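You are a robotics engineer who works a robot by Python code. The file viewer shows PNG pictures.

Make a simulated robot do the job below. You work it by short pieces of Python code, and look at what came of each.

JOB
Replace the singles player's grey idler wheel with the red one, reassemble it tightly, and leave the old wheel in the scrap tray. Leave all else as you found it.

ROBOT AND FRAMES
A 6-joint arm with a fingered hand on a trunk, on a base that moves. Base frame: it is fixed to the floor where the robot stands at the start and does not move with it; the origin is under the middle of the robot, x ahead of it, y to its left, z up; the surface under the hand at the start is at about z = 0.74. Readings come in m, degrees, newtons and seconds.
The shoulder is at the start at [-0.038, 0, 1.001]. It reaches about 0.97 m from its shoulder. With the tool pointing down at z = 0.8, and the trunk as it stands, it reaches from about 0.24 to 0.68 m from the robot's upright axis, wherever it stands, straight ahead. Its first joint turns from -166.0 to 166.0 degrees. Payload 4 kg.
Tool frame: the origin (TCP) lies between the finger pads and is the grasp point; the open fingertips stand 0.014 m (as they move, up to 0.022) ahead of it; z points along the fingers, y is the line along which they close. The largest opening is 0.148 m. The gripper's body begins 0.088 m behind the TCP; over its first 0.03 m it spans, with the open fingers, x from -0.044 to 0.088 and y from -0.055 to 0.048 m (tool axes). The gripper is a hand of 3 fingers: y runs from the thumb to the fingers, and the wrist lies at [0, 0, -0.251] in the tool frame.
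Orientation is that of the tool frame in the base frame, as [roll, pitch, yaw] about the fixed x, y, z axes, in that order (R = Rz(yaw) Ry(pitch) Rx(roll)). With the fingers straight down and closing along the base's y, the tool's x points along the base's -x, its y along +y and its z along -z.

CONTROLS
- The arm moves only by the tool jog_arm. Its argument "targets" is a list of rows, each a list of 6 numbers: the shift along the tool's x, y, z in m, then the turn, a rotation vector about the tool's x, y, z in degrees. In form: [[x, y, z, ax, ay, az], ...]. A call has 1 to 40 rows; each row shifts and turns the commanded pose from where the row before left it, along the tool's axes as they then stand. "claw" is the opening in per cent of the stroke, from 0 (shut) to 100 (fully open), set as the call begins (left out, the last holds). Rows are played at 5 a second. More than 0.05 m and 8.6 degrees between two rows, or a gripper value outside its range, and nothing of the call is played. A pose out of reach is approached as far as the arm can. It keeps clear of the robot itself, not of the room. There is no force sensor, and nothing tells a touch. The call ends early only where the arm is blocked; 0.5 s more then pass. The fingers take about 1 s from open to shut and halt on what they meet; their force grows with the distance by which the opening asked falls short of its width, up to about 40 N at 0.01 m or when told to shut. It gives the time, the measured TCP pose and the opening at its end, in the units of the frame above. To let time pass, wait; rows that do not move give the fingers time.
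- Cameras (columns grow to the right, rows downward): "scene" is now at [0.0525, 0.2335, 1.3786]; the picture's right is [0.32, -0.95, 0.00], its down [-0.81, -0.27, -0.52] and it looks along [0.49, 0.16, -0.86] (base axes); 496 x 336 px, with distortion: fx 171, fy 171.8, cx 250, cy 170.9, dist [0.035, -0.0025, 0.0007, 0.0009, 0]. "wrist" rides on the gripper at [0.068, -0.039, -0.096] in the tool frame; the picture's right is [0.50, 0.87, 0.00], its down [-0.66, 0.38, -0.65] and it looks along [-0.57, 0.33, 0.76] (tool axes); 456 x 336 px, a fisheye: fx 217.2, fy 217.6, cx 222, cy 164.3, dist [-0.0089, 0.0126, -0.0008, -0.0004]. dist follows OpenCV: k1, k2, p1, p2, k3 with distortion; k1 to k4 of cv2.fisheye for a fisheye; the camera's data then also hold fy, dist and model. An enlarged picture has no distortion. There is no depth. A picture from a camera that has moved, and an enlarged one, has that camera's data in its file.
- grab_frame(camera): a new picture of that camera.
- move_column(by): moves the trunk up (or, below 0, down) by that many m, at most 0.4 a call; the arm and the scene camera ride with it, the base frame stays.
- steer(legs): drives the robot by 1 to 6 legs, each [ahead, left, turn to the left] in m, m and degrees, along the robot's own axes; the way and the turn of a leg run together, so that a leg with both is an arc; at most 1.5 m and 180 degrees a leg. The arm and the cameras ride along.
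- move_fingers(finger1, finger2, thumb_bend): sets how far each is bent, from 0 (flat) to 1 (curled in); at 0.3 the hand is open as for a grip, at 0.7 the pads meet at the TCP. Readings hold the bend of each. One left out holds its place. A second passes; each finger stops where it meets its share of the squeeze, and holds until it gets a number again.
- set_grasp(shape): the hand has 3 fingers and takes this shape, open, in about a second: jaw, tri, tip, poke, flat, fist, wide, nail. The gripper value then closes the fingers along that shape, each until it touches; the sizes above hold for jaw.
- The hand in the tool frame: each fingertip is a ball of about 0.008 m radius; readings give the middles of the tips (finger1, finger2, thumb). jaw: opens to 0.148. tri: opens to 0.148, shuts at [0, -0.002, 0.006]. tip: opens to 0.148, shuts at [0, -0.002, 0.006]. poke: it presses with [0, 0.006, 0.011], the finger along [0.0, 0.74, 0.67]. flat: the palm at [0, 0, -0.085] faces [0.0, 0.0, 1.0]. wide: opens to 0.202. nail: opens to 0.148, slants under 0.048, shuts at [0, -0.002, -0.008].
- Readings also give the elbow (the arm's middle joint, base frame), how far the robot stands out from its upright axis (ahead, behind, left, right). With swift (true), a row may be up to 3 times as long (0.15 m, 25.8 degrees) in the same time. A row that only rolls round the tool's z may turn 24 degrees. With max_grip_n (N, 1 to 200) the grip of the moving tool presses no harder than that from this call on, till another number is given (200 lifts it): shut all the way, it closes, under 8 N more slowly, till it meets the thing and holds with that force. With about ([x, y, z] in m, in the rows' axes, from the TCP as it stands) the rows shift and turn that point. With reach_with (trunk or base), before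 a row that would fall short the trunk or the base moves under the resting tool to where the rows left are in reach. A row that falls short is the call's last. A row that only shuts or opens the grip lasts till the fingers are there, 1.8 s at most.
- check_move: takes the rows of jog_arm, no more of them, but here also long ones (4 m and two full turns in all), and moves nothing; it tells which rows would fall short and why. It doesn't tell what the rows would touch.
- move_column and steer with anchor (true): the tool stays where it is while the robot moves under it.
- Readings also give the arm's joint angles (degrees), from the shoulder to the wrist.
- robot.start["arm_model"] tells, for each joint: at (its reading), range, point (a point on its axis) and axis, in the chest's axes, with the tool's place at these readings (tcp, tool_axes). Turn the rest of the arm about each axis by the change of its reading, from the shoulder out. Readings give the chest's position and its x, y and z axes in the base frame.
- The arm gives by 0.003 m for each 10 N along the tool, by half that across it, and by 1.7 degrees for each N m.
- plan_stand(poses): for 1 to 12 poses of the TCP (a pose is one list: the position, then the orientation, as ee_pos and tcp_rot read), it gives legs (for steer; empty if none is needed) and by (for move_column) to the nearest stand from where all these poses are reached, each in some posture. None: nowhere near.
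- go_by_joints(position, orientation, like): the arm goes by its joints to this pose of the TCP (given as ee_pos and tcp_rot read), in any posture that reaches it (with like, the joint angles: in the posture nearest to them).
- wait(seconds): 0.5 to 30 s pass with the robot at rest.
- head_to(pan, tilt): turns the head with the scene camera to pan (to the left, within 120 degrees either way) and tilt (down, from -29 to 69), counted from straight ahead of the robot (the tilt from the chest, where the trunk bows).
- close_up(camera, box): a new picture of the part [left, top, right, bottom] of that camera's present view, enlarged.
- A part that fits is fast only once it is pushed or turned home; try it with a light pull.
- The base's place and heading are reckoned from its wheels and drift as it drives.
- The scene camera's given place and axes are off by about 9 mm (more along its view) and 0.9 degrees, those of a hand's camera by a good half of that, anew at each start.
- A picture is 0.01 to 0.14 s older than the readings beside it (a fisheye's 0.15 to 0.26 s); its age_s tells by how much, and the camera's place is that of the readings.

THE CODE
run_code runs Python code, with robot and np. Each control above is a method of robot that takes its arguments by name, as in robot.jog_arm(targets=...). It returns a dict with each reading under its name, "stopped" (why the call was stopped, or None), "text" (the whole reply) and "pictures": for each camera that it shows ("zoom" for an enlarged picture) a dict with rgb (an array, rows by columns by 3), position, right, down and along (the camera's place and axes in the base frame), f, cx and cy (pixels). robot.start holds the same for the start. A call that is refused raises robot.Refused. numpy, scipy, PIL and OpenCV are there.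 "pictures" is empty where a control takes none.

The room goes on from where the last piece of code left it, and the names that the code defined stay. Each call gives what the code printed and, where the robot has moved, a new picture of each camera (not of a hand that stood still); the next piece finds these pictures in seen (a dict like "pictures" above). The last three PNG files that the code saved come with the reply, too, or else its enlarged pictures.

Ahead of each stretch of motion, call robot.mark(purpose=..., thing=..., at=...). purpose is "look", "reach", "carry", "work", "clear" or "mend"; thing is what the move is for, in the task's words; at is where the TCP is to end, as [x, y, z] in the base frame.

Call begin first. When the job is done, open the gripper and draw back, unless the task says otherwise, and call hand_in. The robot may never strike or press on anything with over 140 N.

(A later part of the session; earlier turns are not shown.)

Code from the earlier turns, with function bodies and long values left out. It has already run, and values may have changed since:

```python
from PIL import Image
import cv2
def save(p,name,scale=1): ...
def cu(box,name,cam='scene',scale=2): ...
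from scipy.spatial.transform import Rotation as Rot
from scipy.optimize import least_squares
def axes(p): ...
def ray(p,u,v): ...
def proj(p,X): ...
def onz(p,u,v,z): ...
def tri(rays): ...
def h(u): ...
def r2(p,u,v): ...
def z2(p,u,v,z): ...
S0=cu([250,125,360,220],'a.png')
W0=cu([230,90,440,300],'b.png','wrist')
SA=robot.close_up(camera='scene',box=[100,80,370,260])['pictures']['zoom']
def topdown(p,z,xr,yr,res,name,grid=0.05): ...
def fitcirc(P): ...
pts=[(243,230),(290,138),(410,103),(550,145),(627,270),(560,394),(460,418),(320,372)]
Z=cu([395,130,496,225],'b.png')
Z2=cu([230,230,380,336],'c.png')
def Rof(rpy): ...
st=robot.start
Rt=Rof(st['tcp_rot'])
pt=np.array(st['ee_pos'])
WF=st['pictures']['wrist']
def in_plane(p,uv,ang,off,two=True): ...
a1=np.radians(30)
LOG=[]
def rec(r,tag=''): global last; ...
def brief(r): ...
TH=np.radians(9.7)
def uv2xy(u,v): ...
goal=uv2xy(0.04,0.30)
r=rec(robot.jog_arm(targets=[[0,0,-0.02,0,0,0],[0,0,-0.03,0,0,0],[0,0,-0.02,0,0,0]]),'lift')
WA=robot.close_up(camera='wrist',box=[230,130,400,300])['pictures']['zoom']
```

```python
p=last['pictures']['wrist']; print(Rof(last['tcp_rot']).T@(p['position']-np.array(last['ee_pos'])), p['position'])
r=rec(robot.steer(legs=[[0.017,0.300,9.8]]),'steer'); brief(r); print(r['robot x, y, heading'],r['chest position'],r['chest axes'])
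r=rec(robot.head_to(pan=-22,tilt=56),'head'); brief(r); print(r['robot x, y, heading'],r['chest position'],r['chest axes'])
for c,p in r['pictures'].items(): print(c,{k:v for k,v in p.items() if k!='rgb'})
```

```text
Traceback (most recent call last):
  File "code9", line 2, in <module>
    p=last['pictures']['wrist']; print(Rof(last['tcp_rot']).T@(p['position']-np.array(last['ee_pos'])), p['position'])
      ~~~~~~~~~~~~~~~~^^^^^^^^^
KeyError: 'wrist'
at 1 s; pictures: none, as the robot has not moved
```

```python
print(last['pictures'].keys(), seen.keys())
p=robot.grab_frame(camera='wrist')['pictures']['wrist']; print(Rof(last['tcp_rot']).T@(p['position']-np.array(last['ee_pos'])), p['position'])
r=rec(robot.steer(legs=[[0.017,0.300,9.8]]),'steer'); brief(r); print(r['robot x, y, heading'],r['chest position'],r['chest axes'])
r=rec(robot.head_to(pan=-22,tilt=56),'head'); brief(r); print(r['robot x, y, heading'],r['chest position'],r['chest axes'])
for c in ('scene','wrist'):
    p=robot.grab_frame(camera=c)['pictures'][c]; print(c,{k:v for k,v in p.items() if k!='rgb'})
```

```text
dict_keys([]) dict_keys(['scene', 'wrist'])
[ 0.0681 -0.0385 -0.0976] [ 0.3231 -0.1633  1.0858]
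t 7.4 pos [0.4025 0.1017 0.9873] rot [-180.0, 0.0, -174.1] w 0.1481 J [18.3, 1.9, 0.0, 103.4, 3.9, 63.9, -109.6] stop stopped in leg 1: the robot was blocked (the scanner: something stands in the base's way); the commanded pose is now the measured one
[0.0015, 0.1832, 5.9] [-0.0658, 0.1768, 1.0064] [[0.9753, 0.1015, -0.196], [-0.1035, 0.9946, 0.0], [0.195, 0.0203, 0.9806]]
t 8.9 pos [0.4025 0.1017 0.9873] rot [-180.0, 0.0, -174.1] w 0.1481 J [18.3, 1.9, 0.0, 103.4, 3.9, 63.9, -109.6] stop None
[0.0015, 0.1832, 5.9] [-0.0658, 0.1768, 1.0064] [[0.9753, 0.1015, -0.196], [-0.1035, 0.9946, 0.0], [0.195, 0.0203, 0.9806]]
scene {'position': array([0.0366, 0.3692, 1.3826]), 'right': array([-0.2751, -0.9614,  0.    ]), 'down': array([-0.7965,  0.2279, -0.56  ]), 'along': array([ 0.5384, -0.1541, -0.8285]), 'f': 171.0, 'cx': 250.0, 'cy': 170.9, 'fy': 171.8, 'dist': array([ 0.035 , -0.0025,  0.0007,  0.0009,  0.    ]), 'model': 'radial', 'age_s': 0.017}
wrist {'position': array([0.3396, 0.0537, 1.0859]), 'right': array([-0.5871,  0.8095, -0.0007]), 'down': array([0.6127, 0.445 , 0.6531]), 'along': array([ 0.5291,  0.383 , -0.7572]), 'f': 217.2, 'cx': 222.0, 'cy': 164.3, 'fy': 217.6, 'dist': array([-0.0089,  0.0126, -0.0008, -0.0004]), 'model': 'fisheye', 'age_s': 0.257}
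at 9 s; pictures: scene, wrist
```

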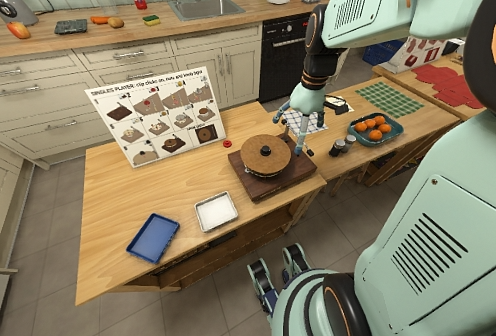

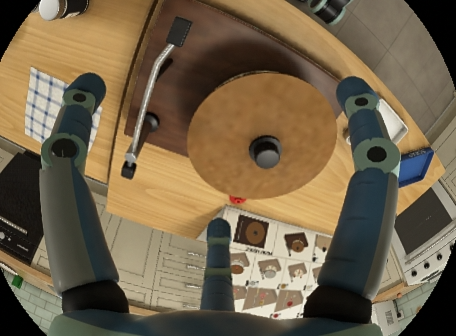

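```python
AM=robot.start['arm_model']
def fk(q,r=None):
    r=r or last
    R=np.eye(3);t=np.zeros(3)
    for i in range(7):
        a=np.array(AM['axis'][i]); 
        if np.linalg.norm(a)<.5: continue
        a=a/np.linalg.norm(a); Ri=Rot.from_rotvec(a*np.radians(q[i]-AM['at'][i])).as_matrix(); p=np.array(AM['point'][i])
        t=t+R@(p-Ri@p); R=R@Ri
    C=np.array(r['chest axes']).T; c=np.array(r['chest position'])
    return c+C@(R@np.array(AM['tcp'])+t), C@R@np.array(AM['tool_axes']).T
def ik(p,R,q0=None):
    q0=np.array(q0 if q0 is not None else last['joint angles'],float); idx=[0,1,3,4,5,6]
    def f(x):
        q=q0.copy();q[idx]=x;pp,RR=fk(q); return np.r_[pp-p,0.3*Rot.from_matrix(RR@R.T).as_rotvec()]
    s=least_squares(f,q0[idx]); q=q0.copy();q[idx]=s.x; return q,np.linalg.norm(s.fun)
def Rd(yaw): return Rof([180,0,yaw])
print(fk(last['joint angles'])[0],last['ee_pos'])
p0=np.array(last['ee_pos']);R0=Rof(last['tcp_rot'])
def chk(p,R):
    d=R0.T@(np.array(p)-p0); w=Rot.from_matrix(R0.T@R).as_rotvec(degrees=True)
    return robot.check_move(targets=[list(map(float,np.r_[d,w]))])['text']
for n,p in [('knob',(0.44,0.19,0.88)),('red',(0.62,0.31,0.78)),('red up',(0.62,0.31,0.88)),('scrap',(0.27,0.65,0.78)),('s1',(0.498,0.44,0.77)),('s2',(0.464,0.668,0.77)),('s2up',(0.464,0.668,0.92)),('spares',(0.3,0.43,0.78))]:
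    print(n,np.round(ik(np.array(p),Rd(186))[0],0),ik(np.array(p),Rd(186))[1].round(4),chk(p,Rd(186)))
S4=cu([205,120,335,215],'a.png')
W4=cu([120,10,350,215],'b.png','wrist')
cu([100,220,300,336],'c.png');
```

```text
[0.4034 0.1011 0.9888] [0.4025, 0.1017, 0.9873]
knob [  5.  13.   0. 106.   1.  50. -96.] 0.0 every row is in reach
fingertips at the last pose, as now bent (base frame): [[0.366, 0.223, 0.875], [0.507, 0.238, 0.875], [0.449, 0.108, 0.875]]
red [ -5.  49.   0.  57.  -1.  63. -84.] 0.0 every row is in reach
fingertips at the last pose, as now bent (base frame): [[0.546, 0.343, 0.775], [0.687, 0.358, 0.775], [0.629, 0.228, 0.775]]
red up [ -6.  43.   0.  51.  -1.  74. -84.] 0.0 every row is in reach
fingertips at the last pose, as now bent (base frame): [[0.546, 0.343, 0.875], [0.687, 0.358, 0.875], [0.629, 0.228, 0.875]]
scrap [-52.  37.   0.  90. -12.  47. -30.] 0.0 every row is in reach
fingertips at the last pose, as now bent (base frame): [[0.196, 0.683, 0.775], [0.337, 0.698, 0.775], [0.279, 0.568, 0.775]]
s1 [-21.  38.   0.  82.  -5.  49. -67.] 0.0 every row is in reach
fingertips at the last pose, as now bent (base frame): [[0.424, 0.473, 0.765], [0.565, 0.488, 0.765], [0.507, 0.358, 0.765]]
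s2 [-39.  59.   0.  42.  -8.  70. -49.] 0.0 every row is in reach
fingertips at the last pose, as now bent (base frame): [[0.39, 0.701, 0.765], [0.531, 0.716, 0.765], [0.473, 0.586, 0.765]]
s2up [-41.  56.   0.  25.  -7.  91. -50.] 0.0 every row is in reach
fingertips at the last pose, as now bent (base frame): [[0.39, 0.701, 0.915], [0.531, 0.716, 0.915], [0.473, 0.586, 0.915]]
spares [-32.  19.   0. 121. -12.  31. -49.] 0.0 every row is in reach
fingertips at the last pose, as now bent (base frame): [[0.226, 0.463, 0.775], [0.367, 0.478, 0.775], [0.309, 0.348, 0.775]]
at 9 s; pictures: scene, wrist, a.png, b.png, c.png
```

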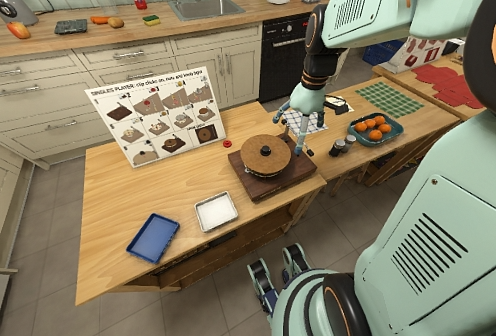

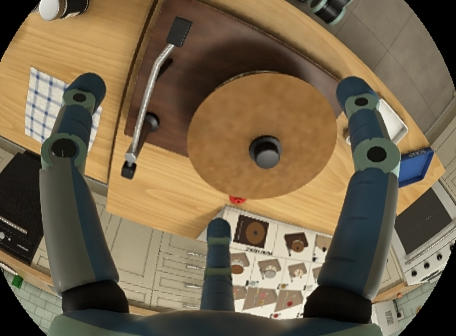

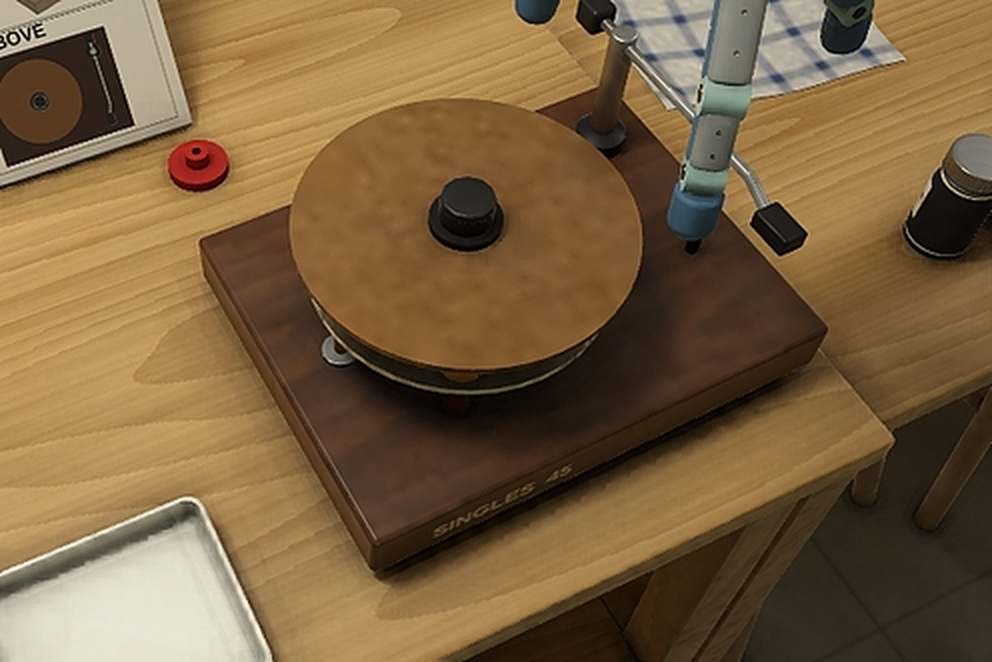

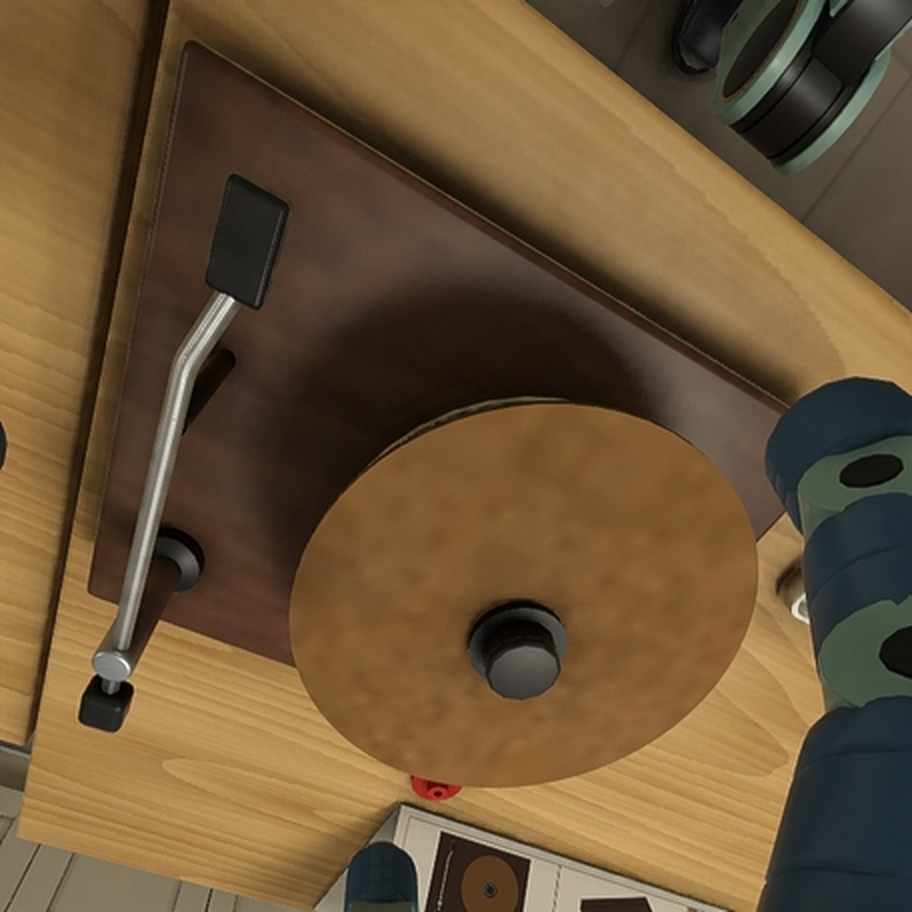

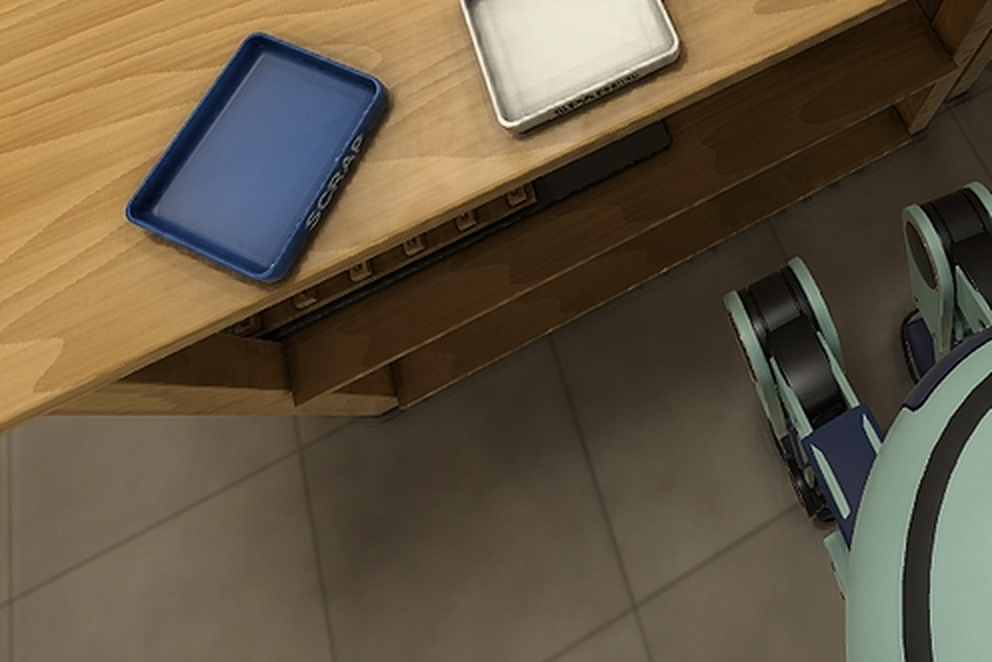

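```python
print(tri([r2(S4,468,197),r2(W4,523,671)]), tri([r2(S4,197,151),r2(W4,437,793)]), tri([r2(S4,624,34),r2(W4,113,666)]))
from scipy.spatial.transform import Slerp
class C: pass
cmd=C(); cmd.p=np.array([0.4028,0.1014,0.9880]); cmd.R=Rof([180,0,185.9]); cmd.yaw=185.9; cmd.tilt=np.eye(3)
# yaw is kept unwrapped: J7 ~ -109.6 at yaw 185.9 here
def pose(yaw,tilt): return tilt@Rd(yaw)
def rows_to(wps,v=0.2,w=22,ease=True,minrows=1):
    """wps: list of (p,yaw[,tilt rotvec deg]); v m/s peak-ish; w deg per row; returns rows and end state"""
    P=[cmd.p];Y=[cmd.yaw];T=[Rot.from_matrix(cmd.tilt).as_rotvec(degrees=True)]
    for q in wps:
        P.append(np.array(q[0],float));Y.append(Y[-1] if len(q)<2 or q[1] is None else q[1]);T.append(np.array(q[2],float) if len(q)>2 else T[-1])
    P,Y,T=map(np.array,(P,Y,T))
    cost=[]
    for i in range(len(P)-1):
        dt=np.linalg.norm(T[i+1]-T[i]); dy=abs(Y[i+1]-Y[i]); vv=v[i] if np.ndim(v) else v
        ca=dy/w if dt<1e-6 else (dy+dt)/min(w,8.0)
        cost.append(max(np.linalg.norm(P[i+1]-P[i])/(vv*0.2),ca,1e-6))
    n=[max(int(np.ceil(c-1e-9)),minrows) for c in cost]
    S=[]
    for i,k in enumerate(n): S+= [i+(j+1)/k for j in range(k)]
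    rows=[];p=cmd.p;R=cmd.R;g=np.arange(len(P))
    for s in S:
        pn=np.array([np.interp(s,g,P[:,k]) for k in range(3)]);yn=np.interp(s,g,Y);tn=Rot.from_rotvec([np.interp(s,g,T[:,k]) for k in range(3)],degrees=True).as_matrix()
        Rn=pose(yn,tn); rv=Rot.from_matrix(R.T@Rn).as_rotvec(degrees=True); rv[np.abs(rv)<1e-9]=0
        rows.append([float(x) for x in np.r_[R.T@(pn-p),rv]]);p,R=pn,Rn
    return rows,(p,R,yn,tn)
def go(wps,v=0.2,w=22,claw=None,force=None,hold=0,pre=0,tag='',quiet=False):
    rows,end=rows_to(wps,v,w) if wps else ([],(cmd.p,cmd.R,cmd.yaw,cmd.tilt))
    rows=[[0.]*6]*pre+rows+[[0.]*6]*hold
    kw={}
    if claw is not None: kw['claw']=float(claw)
    if force is not None: kw['max_grip_n']=force
    for i in range(0,len(rows),40):
        r=robot.jog_arm(targets=rows[i:i+40],**kw)
        if r['stopped']: break
    rec(r,tag)
    if r['stopped']:
        print('STOPPED',r['stopped']); brief(r); raise RuntimeError('stopped')
    cmd.p,cmd.R,cmd.yaw,cmd.tilt=end
    r['cmd']=(cmd.p.copy(),cmd.R.copy(),cmd.yaw)
    if not quiet: status(r)
    return r
def status(r):
    e=(np.array(r['ee_pos'])-cmd.p)*1000; a=Rot.from_matrix(Rof(r['tcp_rot'])@cmd.R.T).as_rotvec(degrees=True)
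    print('t%.1f cmd'%r['time'],cmd.p,'yaw %.1f'%cmd.yaw,'err mm',e.round(1),'deg',a.round(1),'w',r['gripper_width'],'J7',r['joint angles'][6],'chest',r['chest position'])
PIC={}
def snap(name,cam,box=None,file=None,scale=2):
    p=robot.close_up(camera=cam,box=[int(round(b)) for b in box])['pictures']['zoom'] if box is not None else robot.grab_frame(camera=cam)['pictures'][cam]
    p=dict(p); p['cam']=cam; p['cmd']=(cmd.p.copy(),cmd.R.copy()); p['ee']=(np.array(last['ee_pos']),Rof(last['tcp_rot'])); p['tips']=np.array(last['fingertips']); PIC[name]=p
    if file: save(p,file,scale)
    return p
snap('s4','scene',[205,120,335,215]);snap('w4','wrist',[120,10,350,215]);snap('w4f','wrist');snap('s4f','scene')
robot.mark(purpose='reach',thing='knob',at=[0.44,0.19,0.885])
try:
    go([((0.425,0.16,0.965),185.9-90)],claw=85)
except robot.Refused as e: print(e)
snap('w5','wrist',[110,30,340,235],'a.png');snap('w5f','wrist');snap('s5','scene',[205,100,335,195],'b.png');
print(last['fingertips'])
```

```text
(array([0.4384, 0.1919, 0.8906]), [np.float64(0.000662521178940622), np.float64(0.0006625211789406937)]) (array([0.6366, 0.3153, 0.7624]), [np.float64(0.0004845076066331812), np.float64(0.000484507606633085)]) (array([0.5419, 0.0554, 0.8838]), [np.float64(0.0012618211431417864), np.float64(0.0012618211431419813)])
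row 1 steps farther than a row can; nothing moved
[[0.0713, 0.0411, 0.0057], [-0.0713, 0.0411, 0.0062], [0.0005, -0.0819, 0.0061]]
at 9 s; pictures: scene, wrist, a.png, b.png
```

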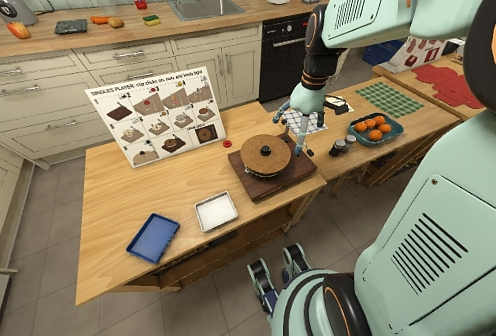

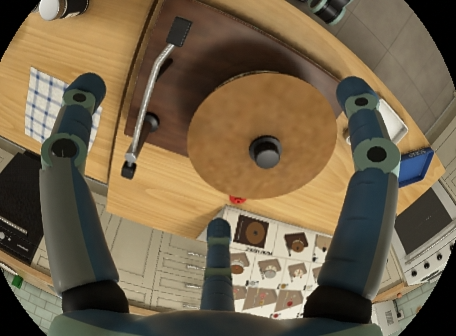

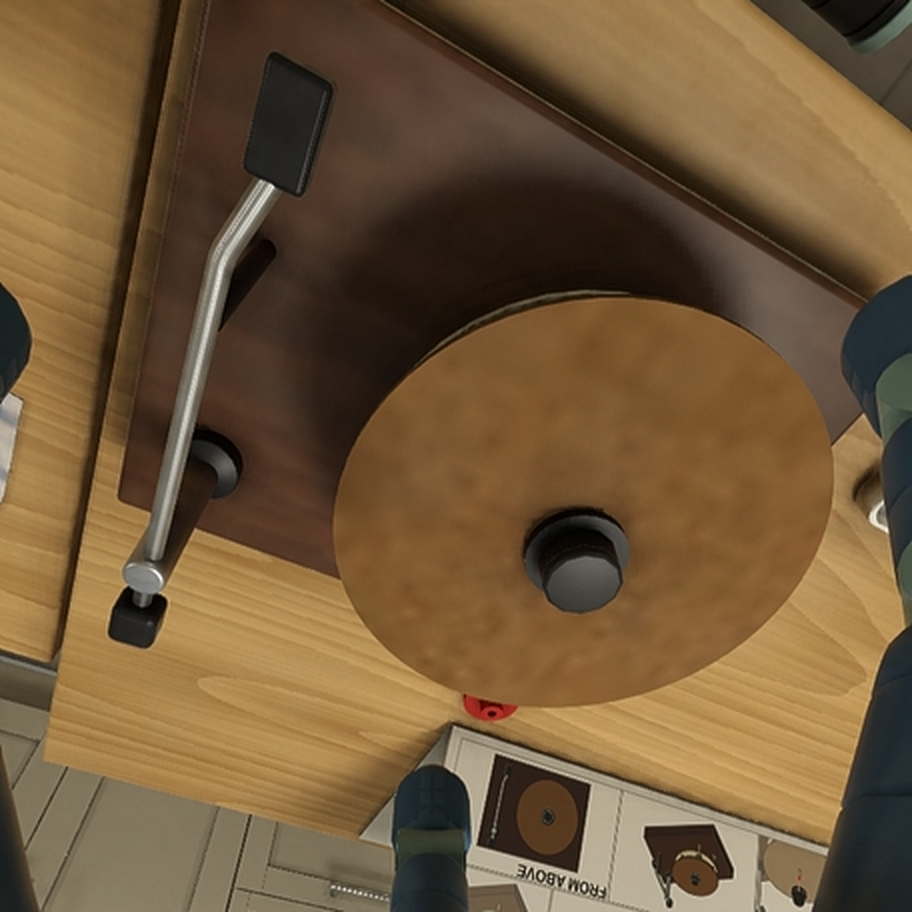

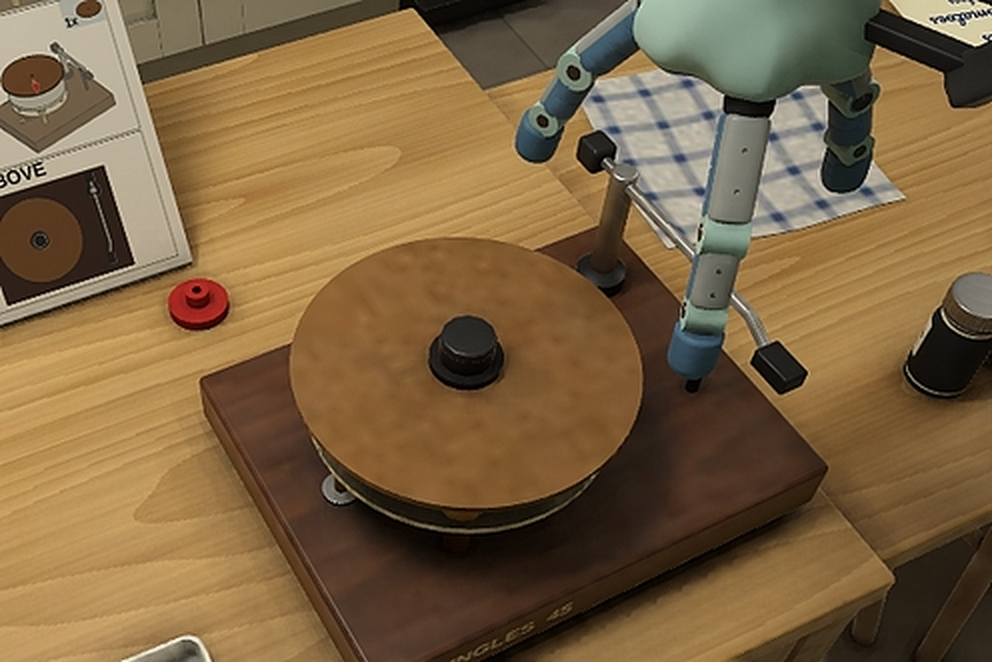

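```python
def go(wps,v=0.2,w=8.4,claw=None,force=None,hold=0,pre=0,tag='',quiet=False,swift=False):
    rows,end=rows_to(wps,v,w) if wps else ([],(cmd.p,cmd.R,cmd.yaw,cmd.tilt))
    rows=[[0.]*6]*pre+rows+[[0.]*6]*hold
    kw={}
    if claw is not None: kw['claw']=float(claw)
    if force is not None: kw['max_grip_n']=force
    if swift: kw['swift']=True
    for i in range(0,len(rows),40):
        r=robot.jog_arm(targets=rows[i:i+40],**kw)
        if r['stopped']: break
    rec(r,tag)
    if r['stopped']:
        print('STOPPED',r['stopped']); brief(r); raise RuntimeError('stopped')
    cmd.p,cmd.R,cmd.yaw,cmd.tilt=end
    r['cmd']=(cmd.p.copy(),cmd.R.copy(),cmd.yaw)
    if not quiet: status(r)
    return r
go([((0.425,0.16,0.965),185.9-90)],claw=85,w=15,swift=True)
snap('w5','wrist',[110,30,340,235],'a.png');snap('w5f','wrist');snap('s5','scene',[205,100,335,195],'b.png');
print(last['fingertips'],last['bend'])
go([((0.437,0.19,0.945),185.9-180)],claw=70,w=15,swift=True)
snap('w6','wrist',[110,30,340,235],'c.png');snap('w6f','wrist');snap('s6','scene',[205,100,335,195]);
print(last['fingertips'],last['bend'])
```

```text
t10.5 cmd [0.425 0.16  0.965] yaw 95.9 err mm [-0.4 -0.2  0.4] deg [-0.1  0.2 -0.1] w 0.1202 J7 -9.9 chest [-0.0658, 0.1767, 1.0064]
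[[0.0609, 0.0352, 0.0061], [-0.0619, 0.0357, 0.0066], [0.0008, -0.07, 0.0063]] [0.36, 0.36, 0.38]
t12.1 cmd [0.437 0.19  0.945] yaw 5.9 err mm [-0.2 -0.1  0.6] deg [-0.   0.2 -0. ] w 0.1023 J7 84.3 chest [-0.0659, 0.1768, 1.0064]
[[0.0506, 0.0303, 0.0057], [-0.0521, 0.0295, 0.0058], [0.0003, -0.0602, 0.0061]] [0.42, 0.42, 0.44]
at 12 s; pictures: scene, wrist, a.png, b.png, c.png
```

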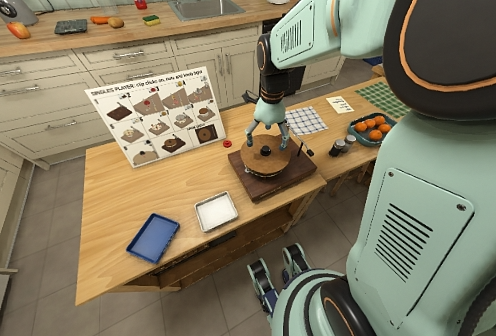

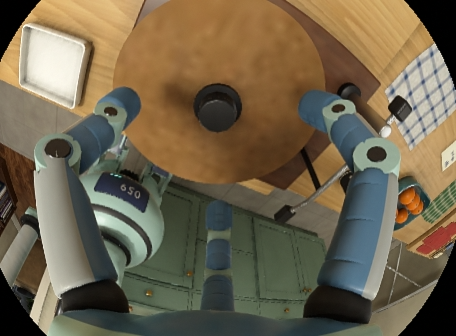

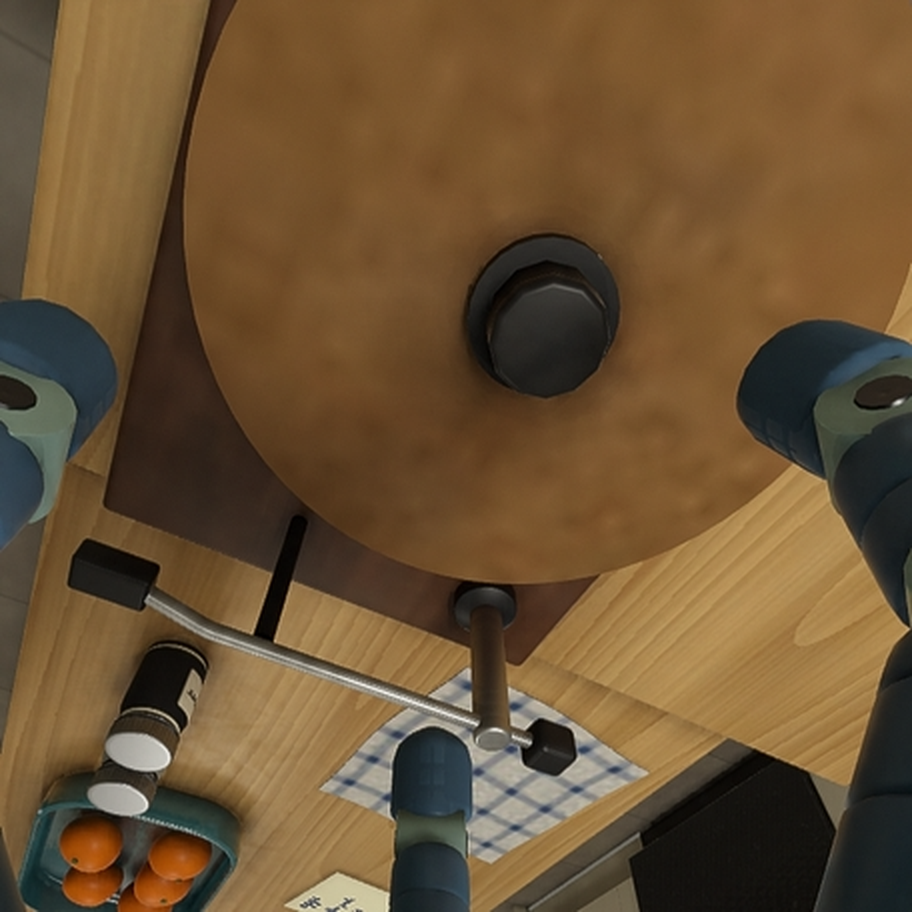

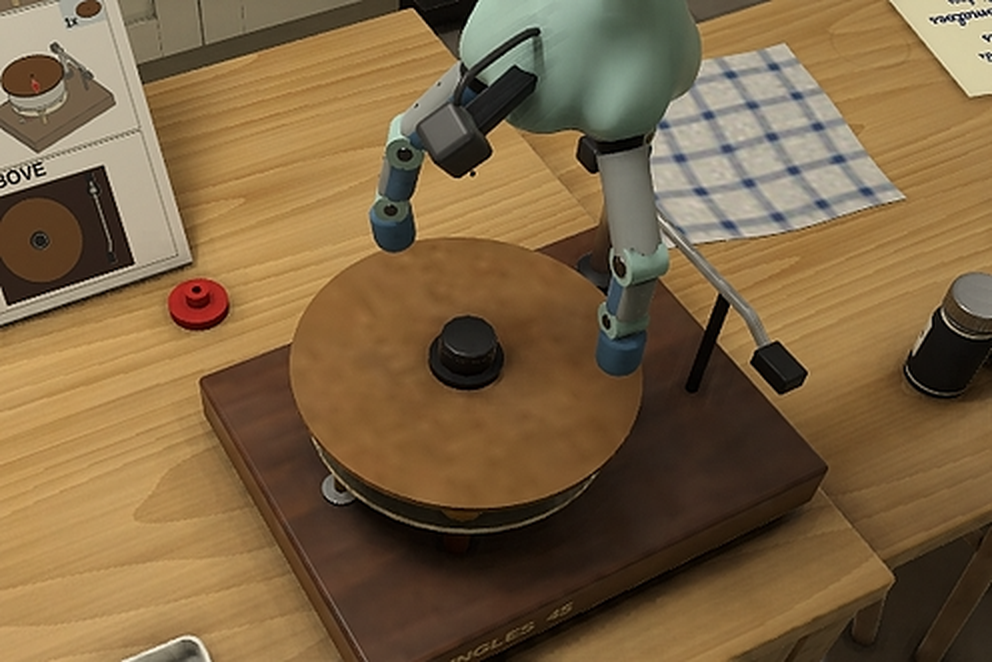

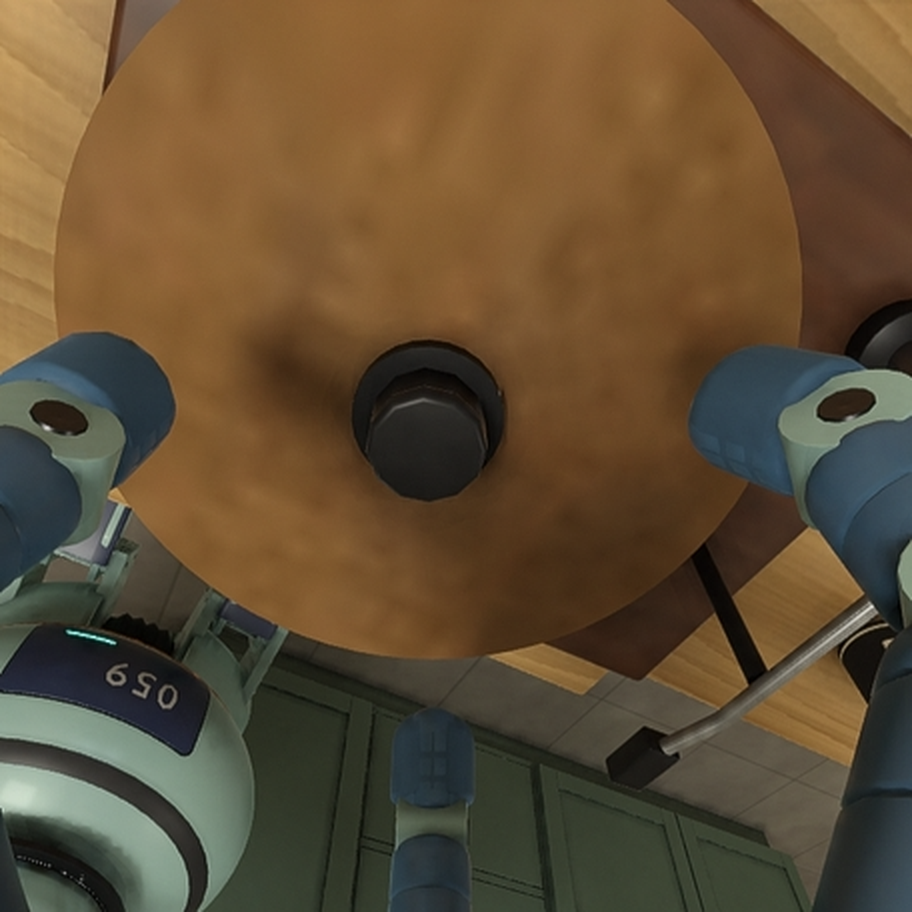

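```python
from scipy.ndimage import map_coordinates, gaussian_filter
# given camera pose in tool frame, from all wrist pictures
Ts=[(PIC[n]['ee'][1].T@(PIC[n]['position']-PIC[n]['cmd'][0]), PIC[n]['ee'][1].T@axes(PIC[n])) for n in ('w4','w5','w6')]
for t,R in Ts: print(t,Rot.from_matrix(R).as_rotvec(degrees=True))
tc0=np.array([0.068,-0.039,-0.096]); Rc0=Rot.from_matrix([R for t,R in Ts]).mean().as_matrix()
CAL=dict(w=np.zeros(6),s=np.zeros(6))
SP0=(np.array(PIC['s4']['position']),axes(PIC['s4']))
def rv(x): return Rot.from_rotvec(x).as_matrix()
def campose(p,cal=None,dev=None):
    cal=cal or CAL
    if dev is None: dev=p.get('dev',np.zeros(6))
    if p['cam']=='wrist':
        pt=p.get('tp',p['cmd'][0])+dev[:3]; Rt=rv(dev[3:])@p['ee'][1]
        return pt+Rt@(tc0+cal['w'][:3]), Rt@Rc0@rv(cal['w'][3:])
    o,R=p.get('sp',SP0)
    return o+cal['s'][:3]+dev[:3], rv(dev[3:])@R@rv(cal['s'][3:])
def cp(n,cal=None,dev=None):
    p=PIC[n] if isinstance(n,str) else n; o,R=campose(p,cal,dev); q=dict(p); q.update(position=o,right=R[:,0],down=R[:,1],along=R[:,2]); return q
def circ(c,r,n=120,a0=0,a1=360):
    a=np.radians(np.linspace(a0,a1,n,endpoint=False)); return np.c_[c[0]+r*np.cos(a),c[1]+r*np.sin(a),np.full(n,c[2])]
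def edges(n,X,srch=6,thr=8,closed=True,sig=0.8):
    """snap projected curve X to the strongest colour edge along normals"""
    q=cp(n); uv=proj(q,X); t=np.gradient(uv,axis=0); t/=np.linalg.norm(t,axis=1)[:,None]; nn=np.c_[-t[:,1],t[:,0]]
    im=gaussian_filter(q['rgb'].astype(float),(sig,sig,0)); H,W=im.shape[:2]; s=np.arange(-srch,srch+.01,.25); out=[]
    for a,b in zip(uv,nn):
        pts=a+s[:,None]*b
        if pts.min()<2 or pts[:,0].max()>W-3 or pts[:,1].max()>H-3: continue
        pr=np.array([map_coordinates(im[...,k],[pts[:,1],pts[:,0]],order=3,prefilter=False) for k in range(3)]); g=np.linalg.norm(np.gradient(pr,axis=1),axis=0)*4
        i=g.argmax()
        if g[i]<thr or i in(0,len(s)-1): continue
        d=(g[i-1]-g[i+1])/(2*(g[i-1]-2*g[i]+g[i+1])+1e-9); out.append(a+(s[i]+d*.25)*b)
    return np.array(out).reshape(-1,2)
def overlay(n,curves=(),pts=(),file='a.png',scale=2,px=()):
    q=cp(n); im=cv2.resize(q['rgb'],None,fx=scale,fy=scale,interpolation=cv2.INTER_CUBIC); f=lambda uv:(uv+.5)*scale-.5
    for X in curves:
        for u in f(proj(q,X)):
            if np.all(np.abs(u)<5000): cv2.circle(im,(int(round(u[0])),int(round(u[1]))),1,(0,255,0),-1)
    for X in pts:
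        u=f(proj(q,X))[0]; cv2.drawMarker(im,(int(round(u[0])),int(round(u[1]))),(255,0,255),0,12,1)
    for E in px:
        for u in f(E): cv2.circle(im,(int(round(u[0])),int(round(u[1]))),1,(255,0,0),-1)
    Image.fromarray(im).save(file)
OBS={'pillar':[('w4',113,666),('w5',492,738),('s4',624,34)],'knobtop':[('w4',523,671),('w5',547,341),('w6',426,452),('s4',468,197)],
 'red':[('w4',437,793),('s4',197,151)],'cNR':[('w4',186,42),('w5',104,504),('w6',641,680),('s4',829,327)],'cFR':[('w4',88,594),('w5',519,666)],'sheet':[('w4',401,804),('s4',191,125)]}
CIR={}  # name: dict(c,r,obs=[(pic,uvs)])
def BA(free_dev=True,verbose=True):
    pn=list(OBS); cn=list(CIR); pics=sorted({o[0] for k in pn for o in OBS[k]}|{o[0] for k in cn for o in CIR[k]['obs']}); wp=[n for n in pics if PIC[n]['cam']=='wrist']
    grp={}; 
    for n in wp: grp.setdefault(tuple(np.r_[PIC[n]['cmd'][0],PIC[n]['cmd'][1].ravel()].round(5)),[]).append(n)
    grp=list(grp.values()); gi={n:i for i,g in enumerate(grp) for n in g}
    X0=[tri([r2(cp(n),u,v) for n,u,v in OBS[k]])[0] for k in pn]
    x0=np.r_[CAL['w'],CAL['s'],np.zeros(6*len(grp)),np.ravel(X0),np.ravel([np.r_[CIR[k]['c'],CIR[k]['r']] for k in cn])]
    camray=lambda n,uv:np.array([axes(PIC[n]).T@ray(PIC[n],*a)[1] for a in uv])
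    PR={k:[(n,camray(n,[(h(u),h(v))])[0]) for n,u,v in OBS[k]] for k in pn}; CR={k:[(n,camray(n,uv)) for n,uv in CIR[k]['obs'] if len(uv)] for k in cn}
    def un(x):
        i=12+6*len(grp); return dict(w=x[:6],s=x[6:12]),x[12:i].reshape(-1,6),x[i:i+3*len(pn)].reshape(-1,3),x[i+3*len(pn):].reshape(-1,4)
    def f(x,rep=False):
        cal,dev,X,Cc=un(x); cam={n:campose(PIC[n],cal,dev[gi[n]] if n in gi else None) for n in pics}
        res=[cal['w']/np.r_[[.004]*3,[.008]*3],cal['s']/np.r_[[.008]*3,[.013]*3],(dev/np.r_[[.0003]*3,[.0012]*3]).ravel()]
        for k,P in zip(pn,X):
            for n,d in PR[k]:
                o,R=cam[n]; c=R.T@(P-o); e=(c[:2]/c[2]-d[:2]/d[2])*PIC[n]['f']; res.append(e/0.8)
                if rep: print(k,n,e.round(1),end='; ')
        for k,c in zip(cn,Cc):
            for n,D in CR[k]:
                o,R=cam[n]; Dw=D@R.T; t=(c[2]-o[2])/Dw[:,2]; P=o+Dw*t[:,None]; e=(np.linalg.norm(P[:,:2]-c[:2],axis=1)-c[3])/t*PIC[n]['f']
                res.append(e/np.sqrt(1+(e/0.7)**2)/0.3/np.sqrt(max(len(e)/12,1)))
                if rep: print('\n',k,n,len(e),np.median(np.abs(e)).round(2),end='')
        return np.concatenate(res)
    s=least_squares(f,x0,x_scale=1e-3,loss='soft_l1',f_scale=2); cal,dev,X,Cc=un(s.x); CAL.update(cal)
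    for g,d in zip(grp,dev):
        for n in g: PIC[n]['dev']=d
    for k,c in zip(cn,Cc): CIR[k]['c']=c[:3];CIR[k]['r']=c[3]
    global PT; PT=dict(zip(pn,X))
    if verbose:
        f(s.x,True); print(); print('cal w',cal['w'][:3]*1e3,np.degrees(cal['w'][3:]),'s',cal['s'][:3]*1e3,np.degrees(cal['s'][3:])); print('dev',np.c_[dev[:,:3]*1e3,np.degrees(dev[:,3:])].round(2)); print(PT); print({k:(CIR[k]['c'],round(CIR[k]['r'],5)) for k in cn})
BA()
kt=PT['knobtop']
for z in (0.86,0.865,0.87): print(z,fitcirc([z2(cp('w6'),*q,z) for q in [(55,280),(138,0),(670,0),(803,285),(432,659),(200,585),(680,565)]]),fitcirc([z2(cp('w4'),*q,z) for q in [(290,615),(556,403),(757,575),(480,787),(385,458)]]))
```

```text
[ 0.0678 -0.041  -0.0979] [-36.9068 -21.335   57.2873]
[ 0.0676 -0.0389 -0.0978] [-36.9849 -21.3851  57.4464]
[ 0.0667 -0.0387 -0.0981] [-36.9614 -21.2853  57.4097]
pillar w4 [ 0.3 -0.1]; pillar w5 [ 0.6 -0.2]; pillar s4 [ 1.5 -0.2]; knobtop w4 [-1.6  0.7]; knobtop w5 [-0.7 -0.1]; knobtop w6 [-0.5 -0. ]; knobtop s4 [-0.6  0. ]; red w4 [-0.2  0.5]; red s4 [0.1 0.4]; cNR w4 [ 3.1 -0.8]; cNR w5 [-0.2  5.9]; cNR w6 [ 1.6 -1.6]; cNR s4 [-0.6 -0.1]; cFR w4 [-0.2  0.3]; cFR w5 [-0.2 -0.3]; sheet w4 [ 0. -0.]; sheet s4 [-0. -0.]; 
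cal w [ 1.9977 -2.7482 -0.9256] [-0.1383  0.7721 -0.3886] s [ 2.3695  2.1294 -4.1027] [-0.1015  0.3398  0.5977]
dev [[-0.07  0.11  0.03  0.04  0.02 -0.07]
 [-0.05 -0.18  0.05 -0.05  0.02  0.04]
 [ 0.12  0.07 -0.07  0.01 -0.03  0.04]]
{'pillar': array([0.5282, 0.0582, 0.8916]), 'knobtop': array([0.4348, 0.1925, 0.8908]), 'red': array([0.6226, 0.3126, 0.7725]), 'cNR': array([ 0.3532, -0.0126,  0.7974]), 'cFR': array([0.5753, 0.0321, 0.8042]), 'sheet': array([0.6646, 0.3097, 0.7569])}
{}
0.86 (array([0.4315, 0.19  ]), np.float64(0.10396763469794784), np.float64(0.0014368544374733772)) (array([0.4378, 0.2003]), np.float64(0.10203912344376614), np.float64(0.00011175995718421165))
0.865 (array([0.4334, 0.1913]), np.float64(0.101105882669327), np.float64(0.0013973044264221593)) (array([0.4355, 0.197 ]), np.float64(0.09977098194054704), np.float64(0.00010927573947701146))
0.87 (array([0.4354, 0.1927]), np.float64(0.09824413064070504), np.float64(0.0013577544153709421)) (array([0.4333, 0.1937]), np.float64(0.09750284043732593), np.float64(0.00010679152176980027))
at 12 s; pictures: none, as the robot has not moved
```

```python
OBS['cNR']=[]; del OBS['cNR']
snap('w6m','wrist',[105,0,335,190]); snap('w6k','wrist',[185,75,250,140]); snap('s6k','scene',[235,130,297,180])
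CIR['mat']=dict(c=np.array([0.4347,0.1927,0.870]),r=0.0978,obs=[])
def refresh(k,pics,srch=5,**kw):
    c=CIR[k]; c['obs']=[(n,edges(n,circ(c['c'],c['r'],**kw),srch)) for n in pics]
for s in (7,3,2):
    refresh('mat',['w4','w5','w6','w6m','s4'],s); BA(verbose=(s==2))
overlay('w6m',[circ(CIR['mat']['c'],CIR['mat']['r'])],file='a.png',px=[CIR['mat']['obs'][3][1]])
overlay('w6k',[circ(PT['knobtop'],0.0145,40),circ([*PT['knobtop'][:2],CIR['mat']['c'][2]+0.004],0.021,60)],file='b.png')
overlay('s6k',[circ(CIR['mat']['c'],CIR['mat']['r']),circ(PT['knobtop'],0.0145,40),circ([*PT['knobtop'][:2],CIR['mat']['c'][2]+0.004],0.021,60)],file='c.png')
```

```text
pillar w4 [ 1.  -1.5]; pillar w5 [1.5 1.1]; pillar s4 [ 1.  -0.1]; knobtop w4 [ 0.1 -0.1]; knobtop w5 [0.4 0.1]; knobtop w6 [0.1 0.2]; knobtop s4 [0.2 0.5]; red w4 [-0.1  0.3]; red s4 [0.1 0.3]; cFR w4 [ 0.7 -1.3]; cFR w5 [0.8 1.4]; sheet w4 [ 0.1 -0.2]; sheet s4 [-0.  -0.2]; 
 mat w4 118 0.11
 mat w5 68 0.08
 mat w6 85 0.07
 mat w6m 103 0.07
 mat s4 119 0.08
cal w [ 3.3556 -2.6956 -0.0961] [-0.1457  0.3292 -0.8889] s [-3.5448 11.573  -0.9048] [0.0725 0.8185 0.6488]
dev [[ 0.07  0.14  0.05  0.05 -0.   -0.04]
 [-0.25 -0.08  0.06 -0.04  0.03  0.05]
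 [ 0.17 -0.07 -0.12  0.01 -0.04 -0.  ]]
{'pillar': array([0.5294, 0.0567, 0.8893]), 'knobtop': array([0.4342, 0.1927, 0.8875]), 'red': array([0.6266, 0.3136, 0.7671]), 'cFR': array([0.5767, 0.0297, 0.8016]), 'sheet': array([0.6688, 0.3103, 0.7519])}
{'mat': (array([0.4345, 0.1928, 0.8669]), np.float64(0.09852))}
at 12 s; pictures: a.png, b.png, c.png
```

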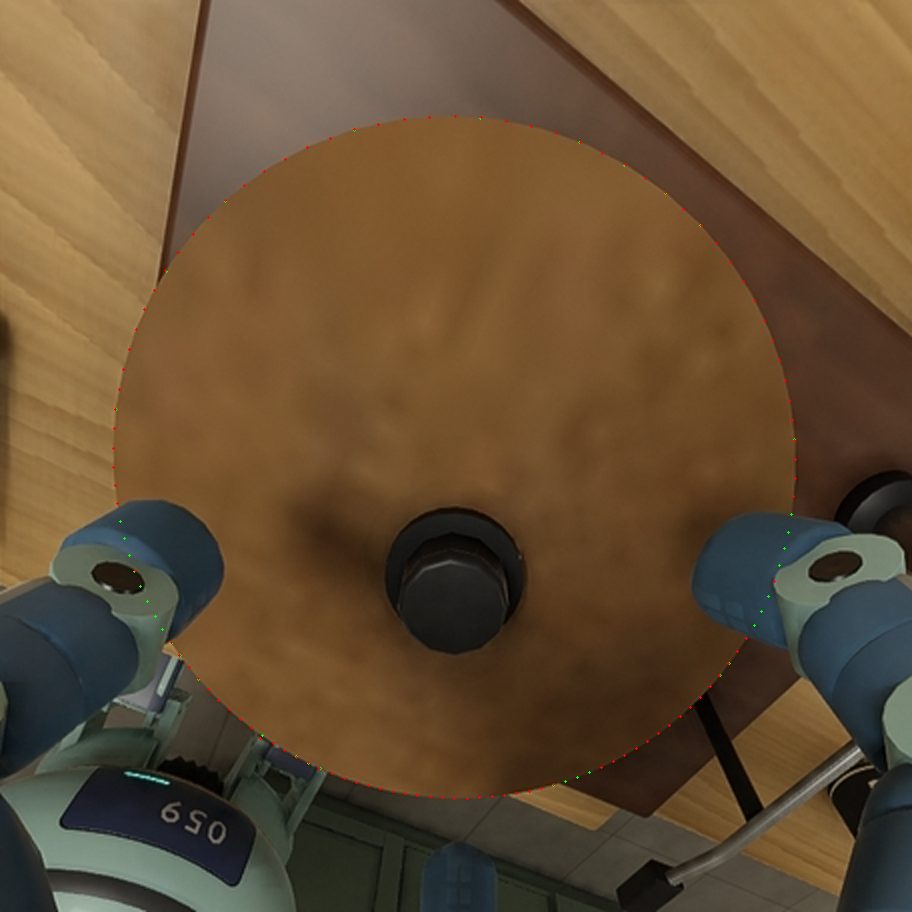

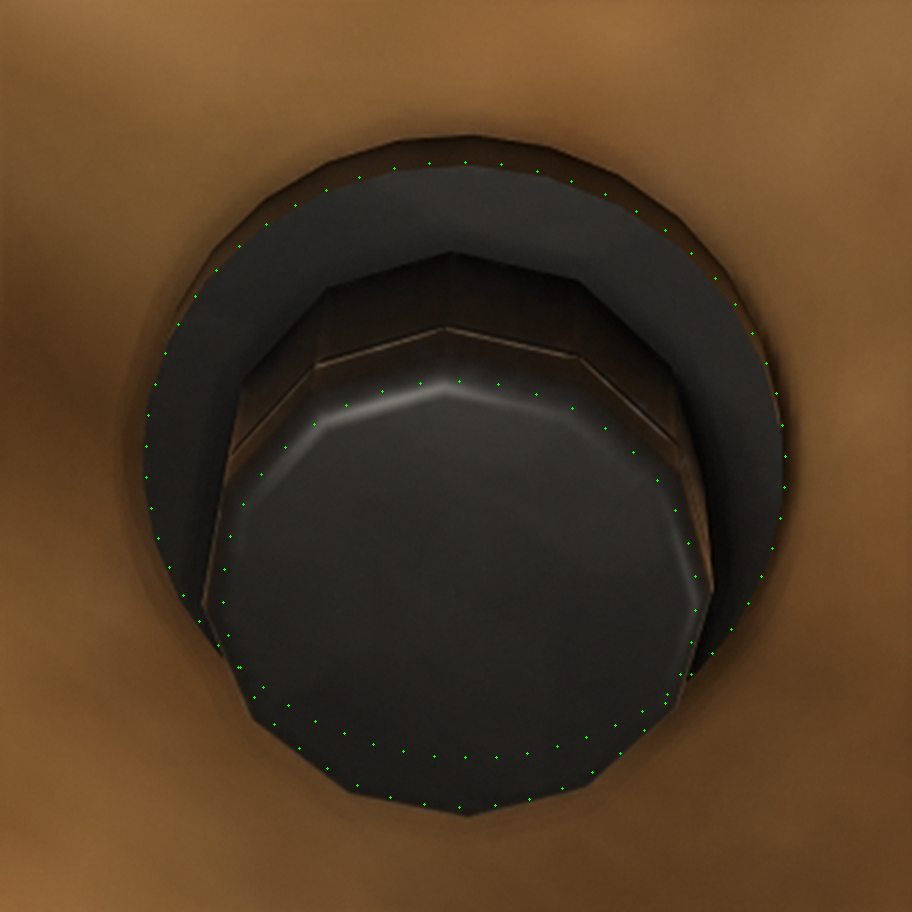

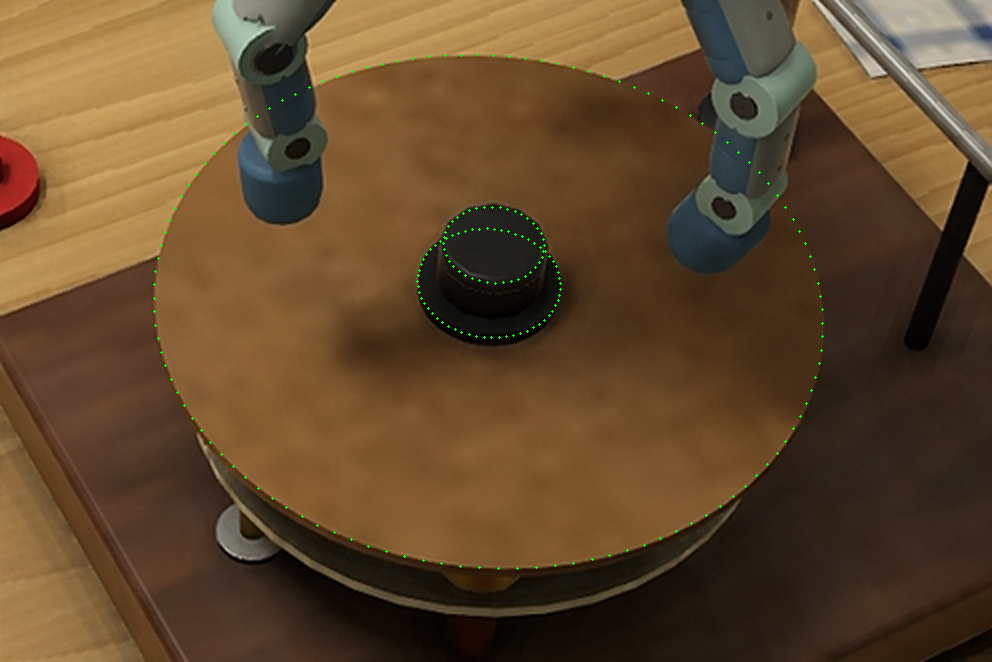

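```python
def toolpose(n):
    p=PIC[n]; d=p.get('dev',np.zeros(6)) if p['cam']=='wrist' else np.zeros(6); return p.get('tp',p['cmd'][0])+d[:3], rv(d[3:])@p['ee'][1]
def ball(n,X,r=0.008,k=40):
    o=cp(n)['position']; d=(X-o)/np.linalg.norm(X-o); a=np.cross(d,[0.3,0.2,1]);a/=np.linalg.norm(a);b=np.cross(d,a); t=np.linspace(0,2*np.pi,k)
    return X+r*(np.outer(np.cos(t),a)+np.outer(np.sin(t),b))
def tipsW(n):
    p,R=toolpose(n); return p+PIC[n]['tips']@R.T
def tipballs(n): return [ball(n,X) for X in tipsW(n)]
snap('w6t','wrist',[80,40,360,260])
overlay('w6t',tipballs('w6t'),file='a.png'); overlay('s6k',tipballs('s6k'),file='b.png'); overlay('s5',tipballs('s5'),file='c.png')
```

```text
at 12 s; pictures: a.png, b.png, c.png
```

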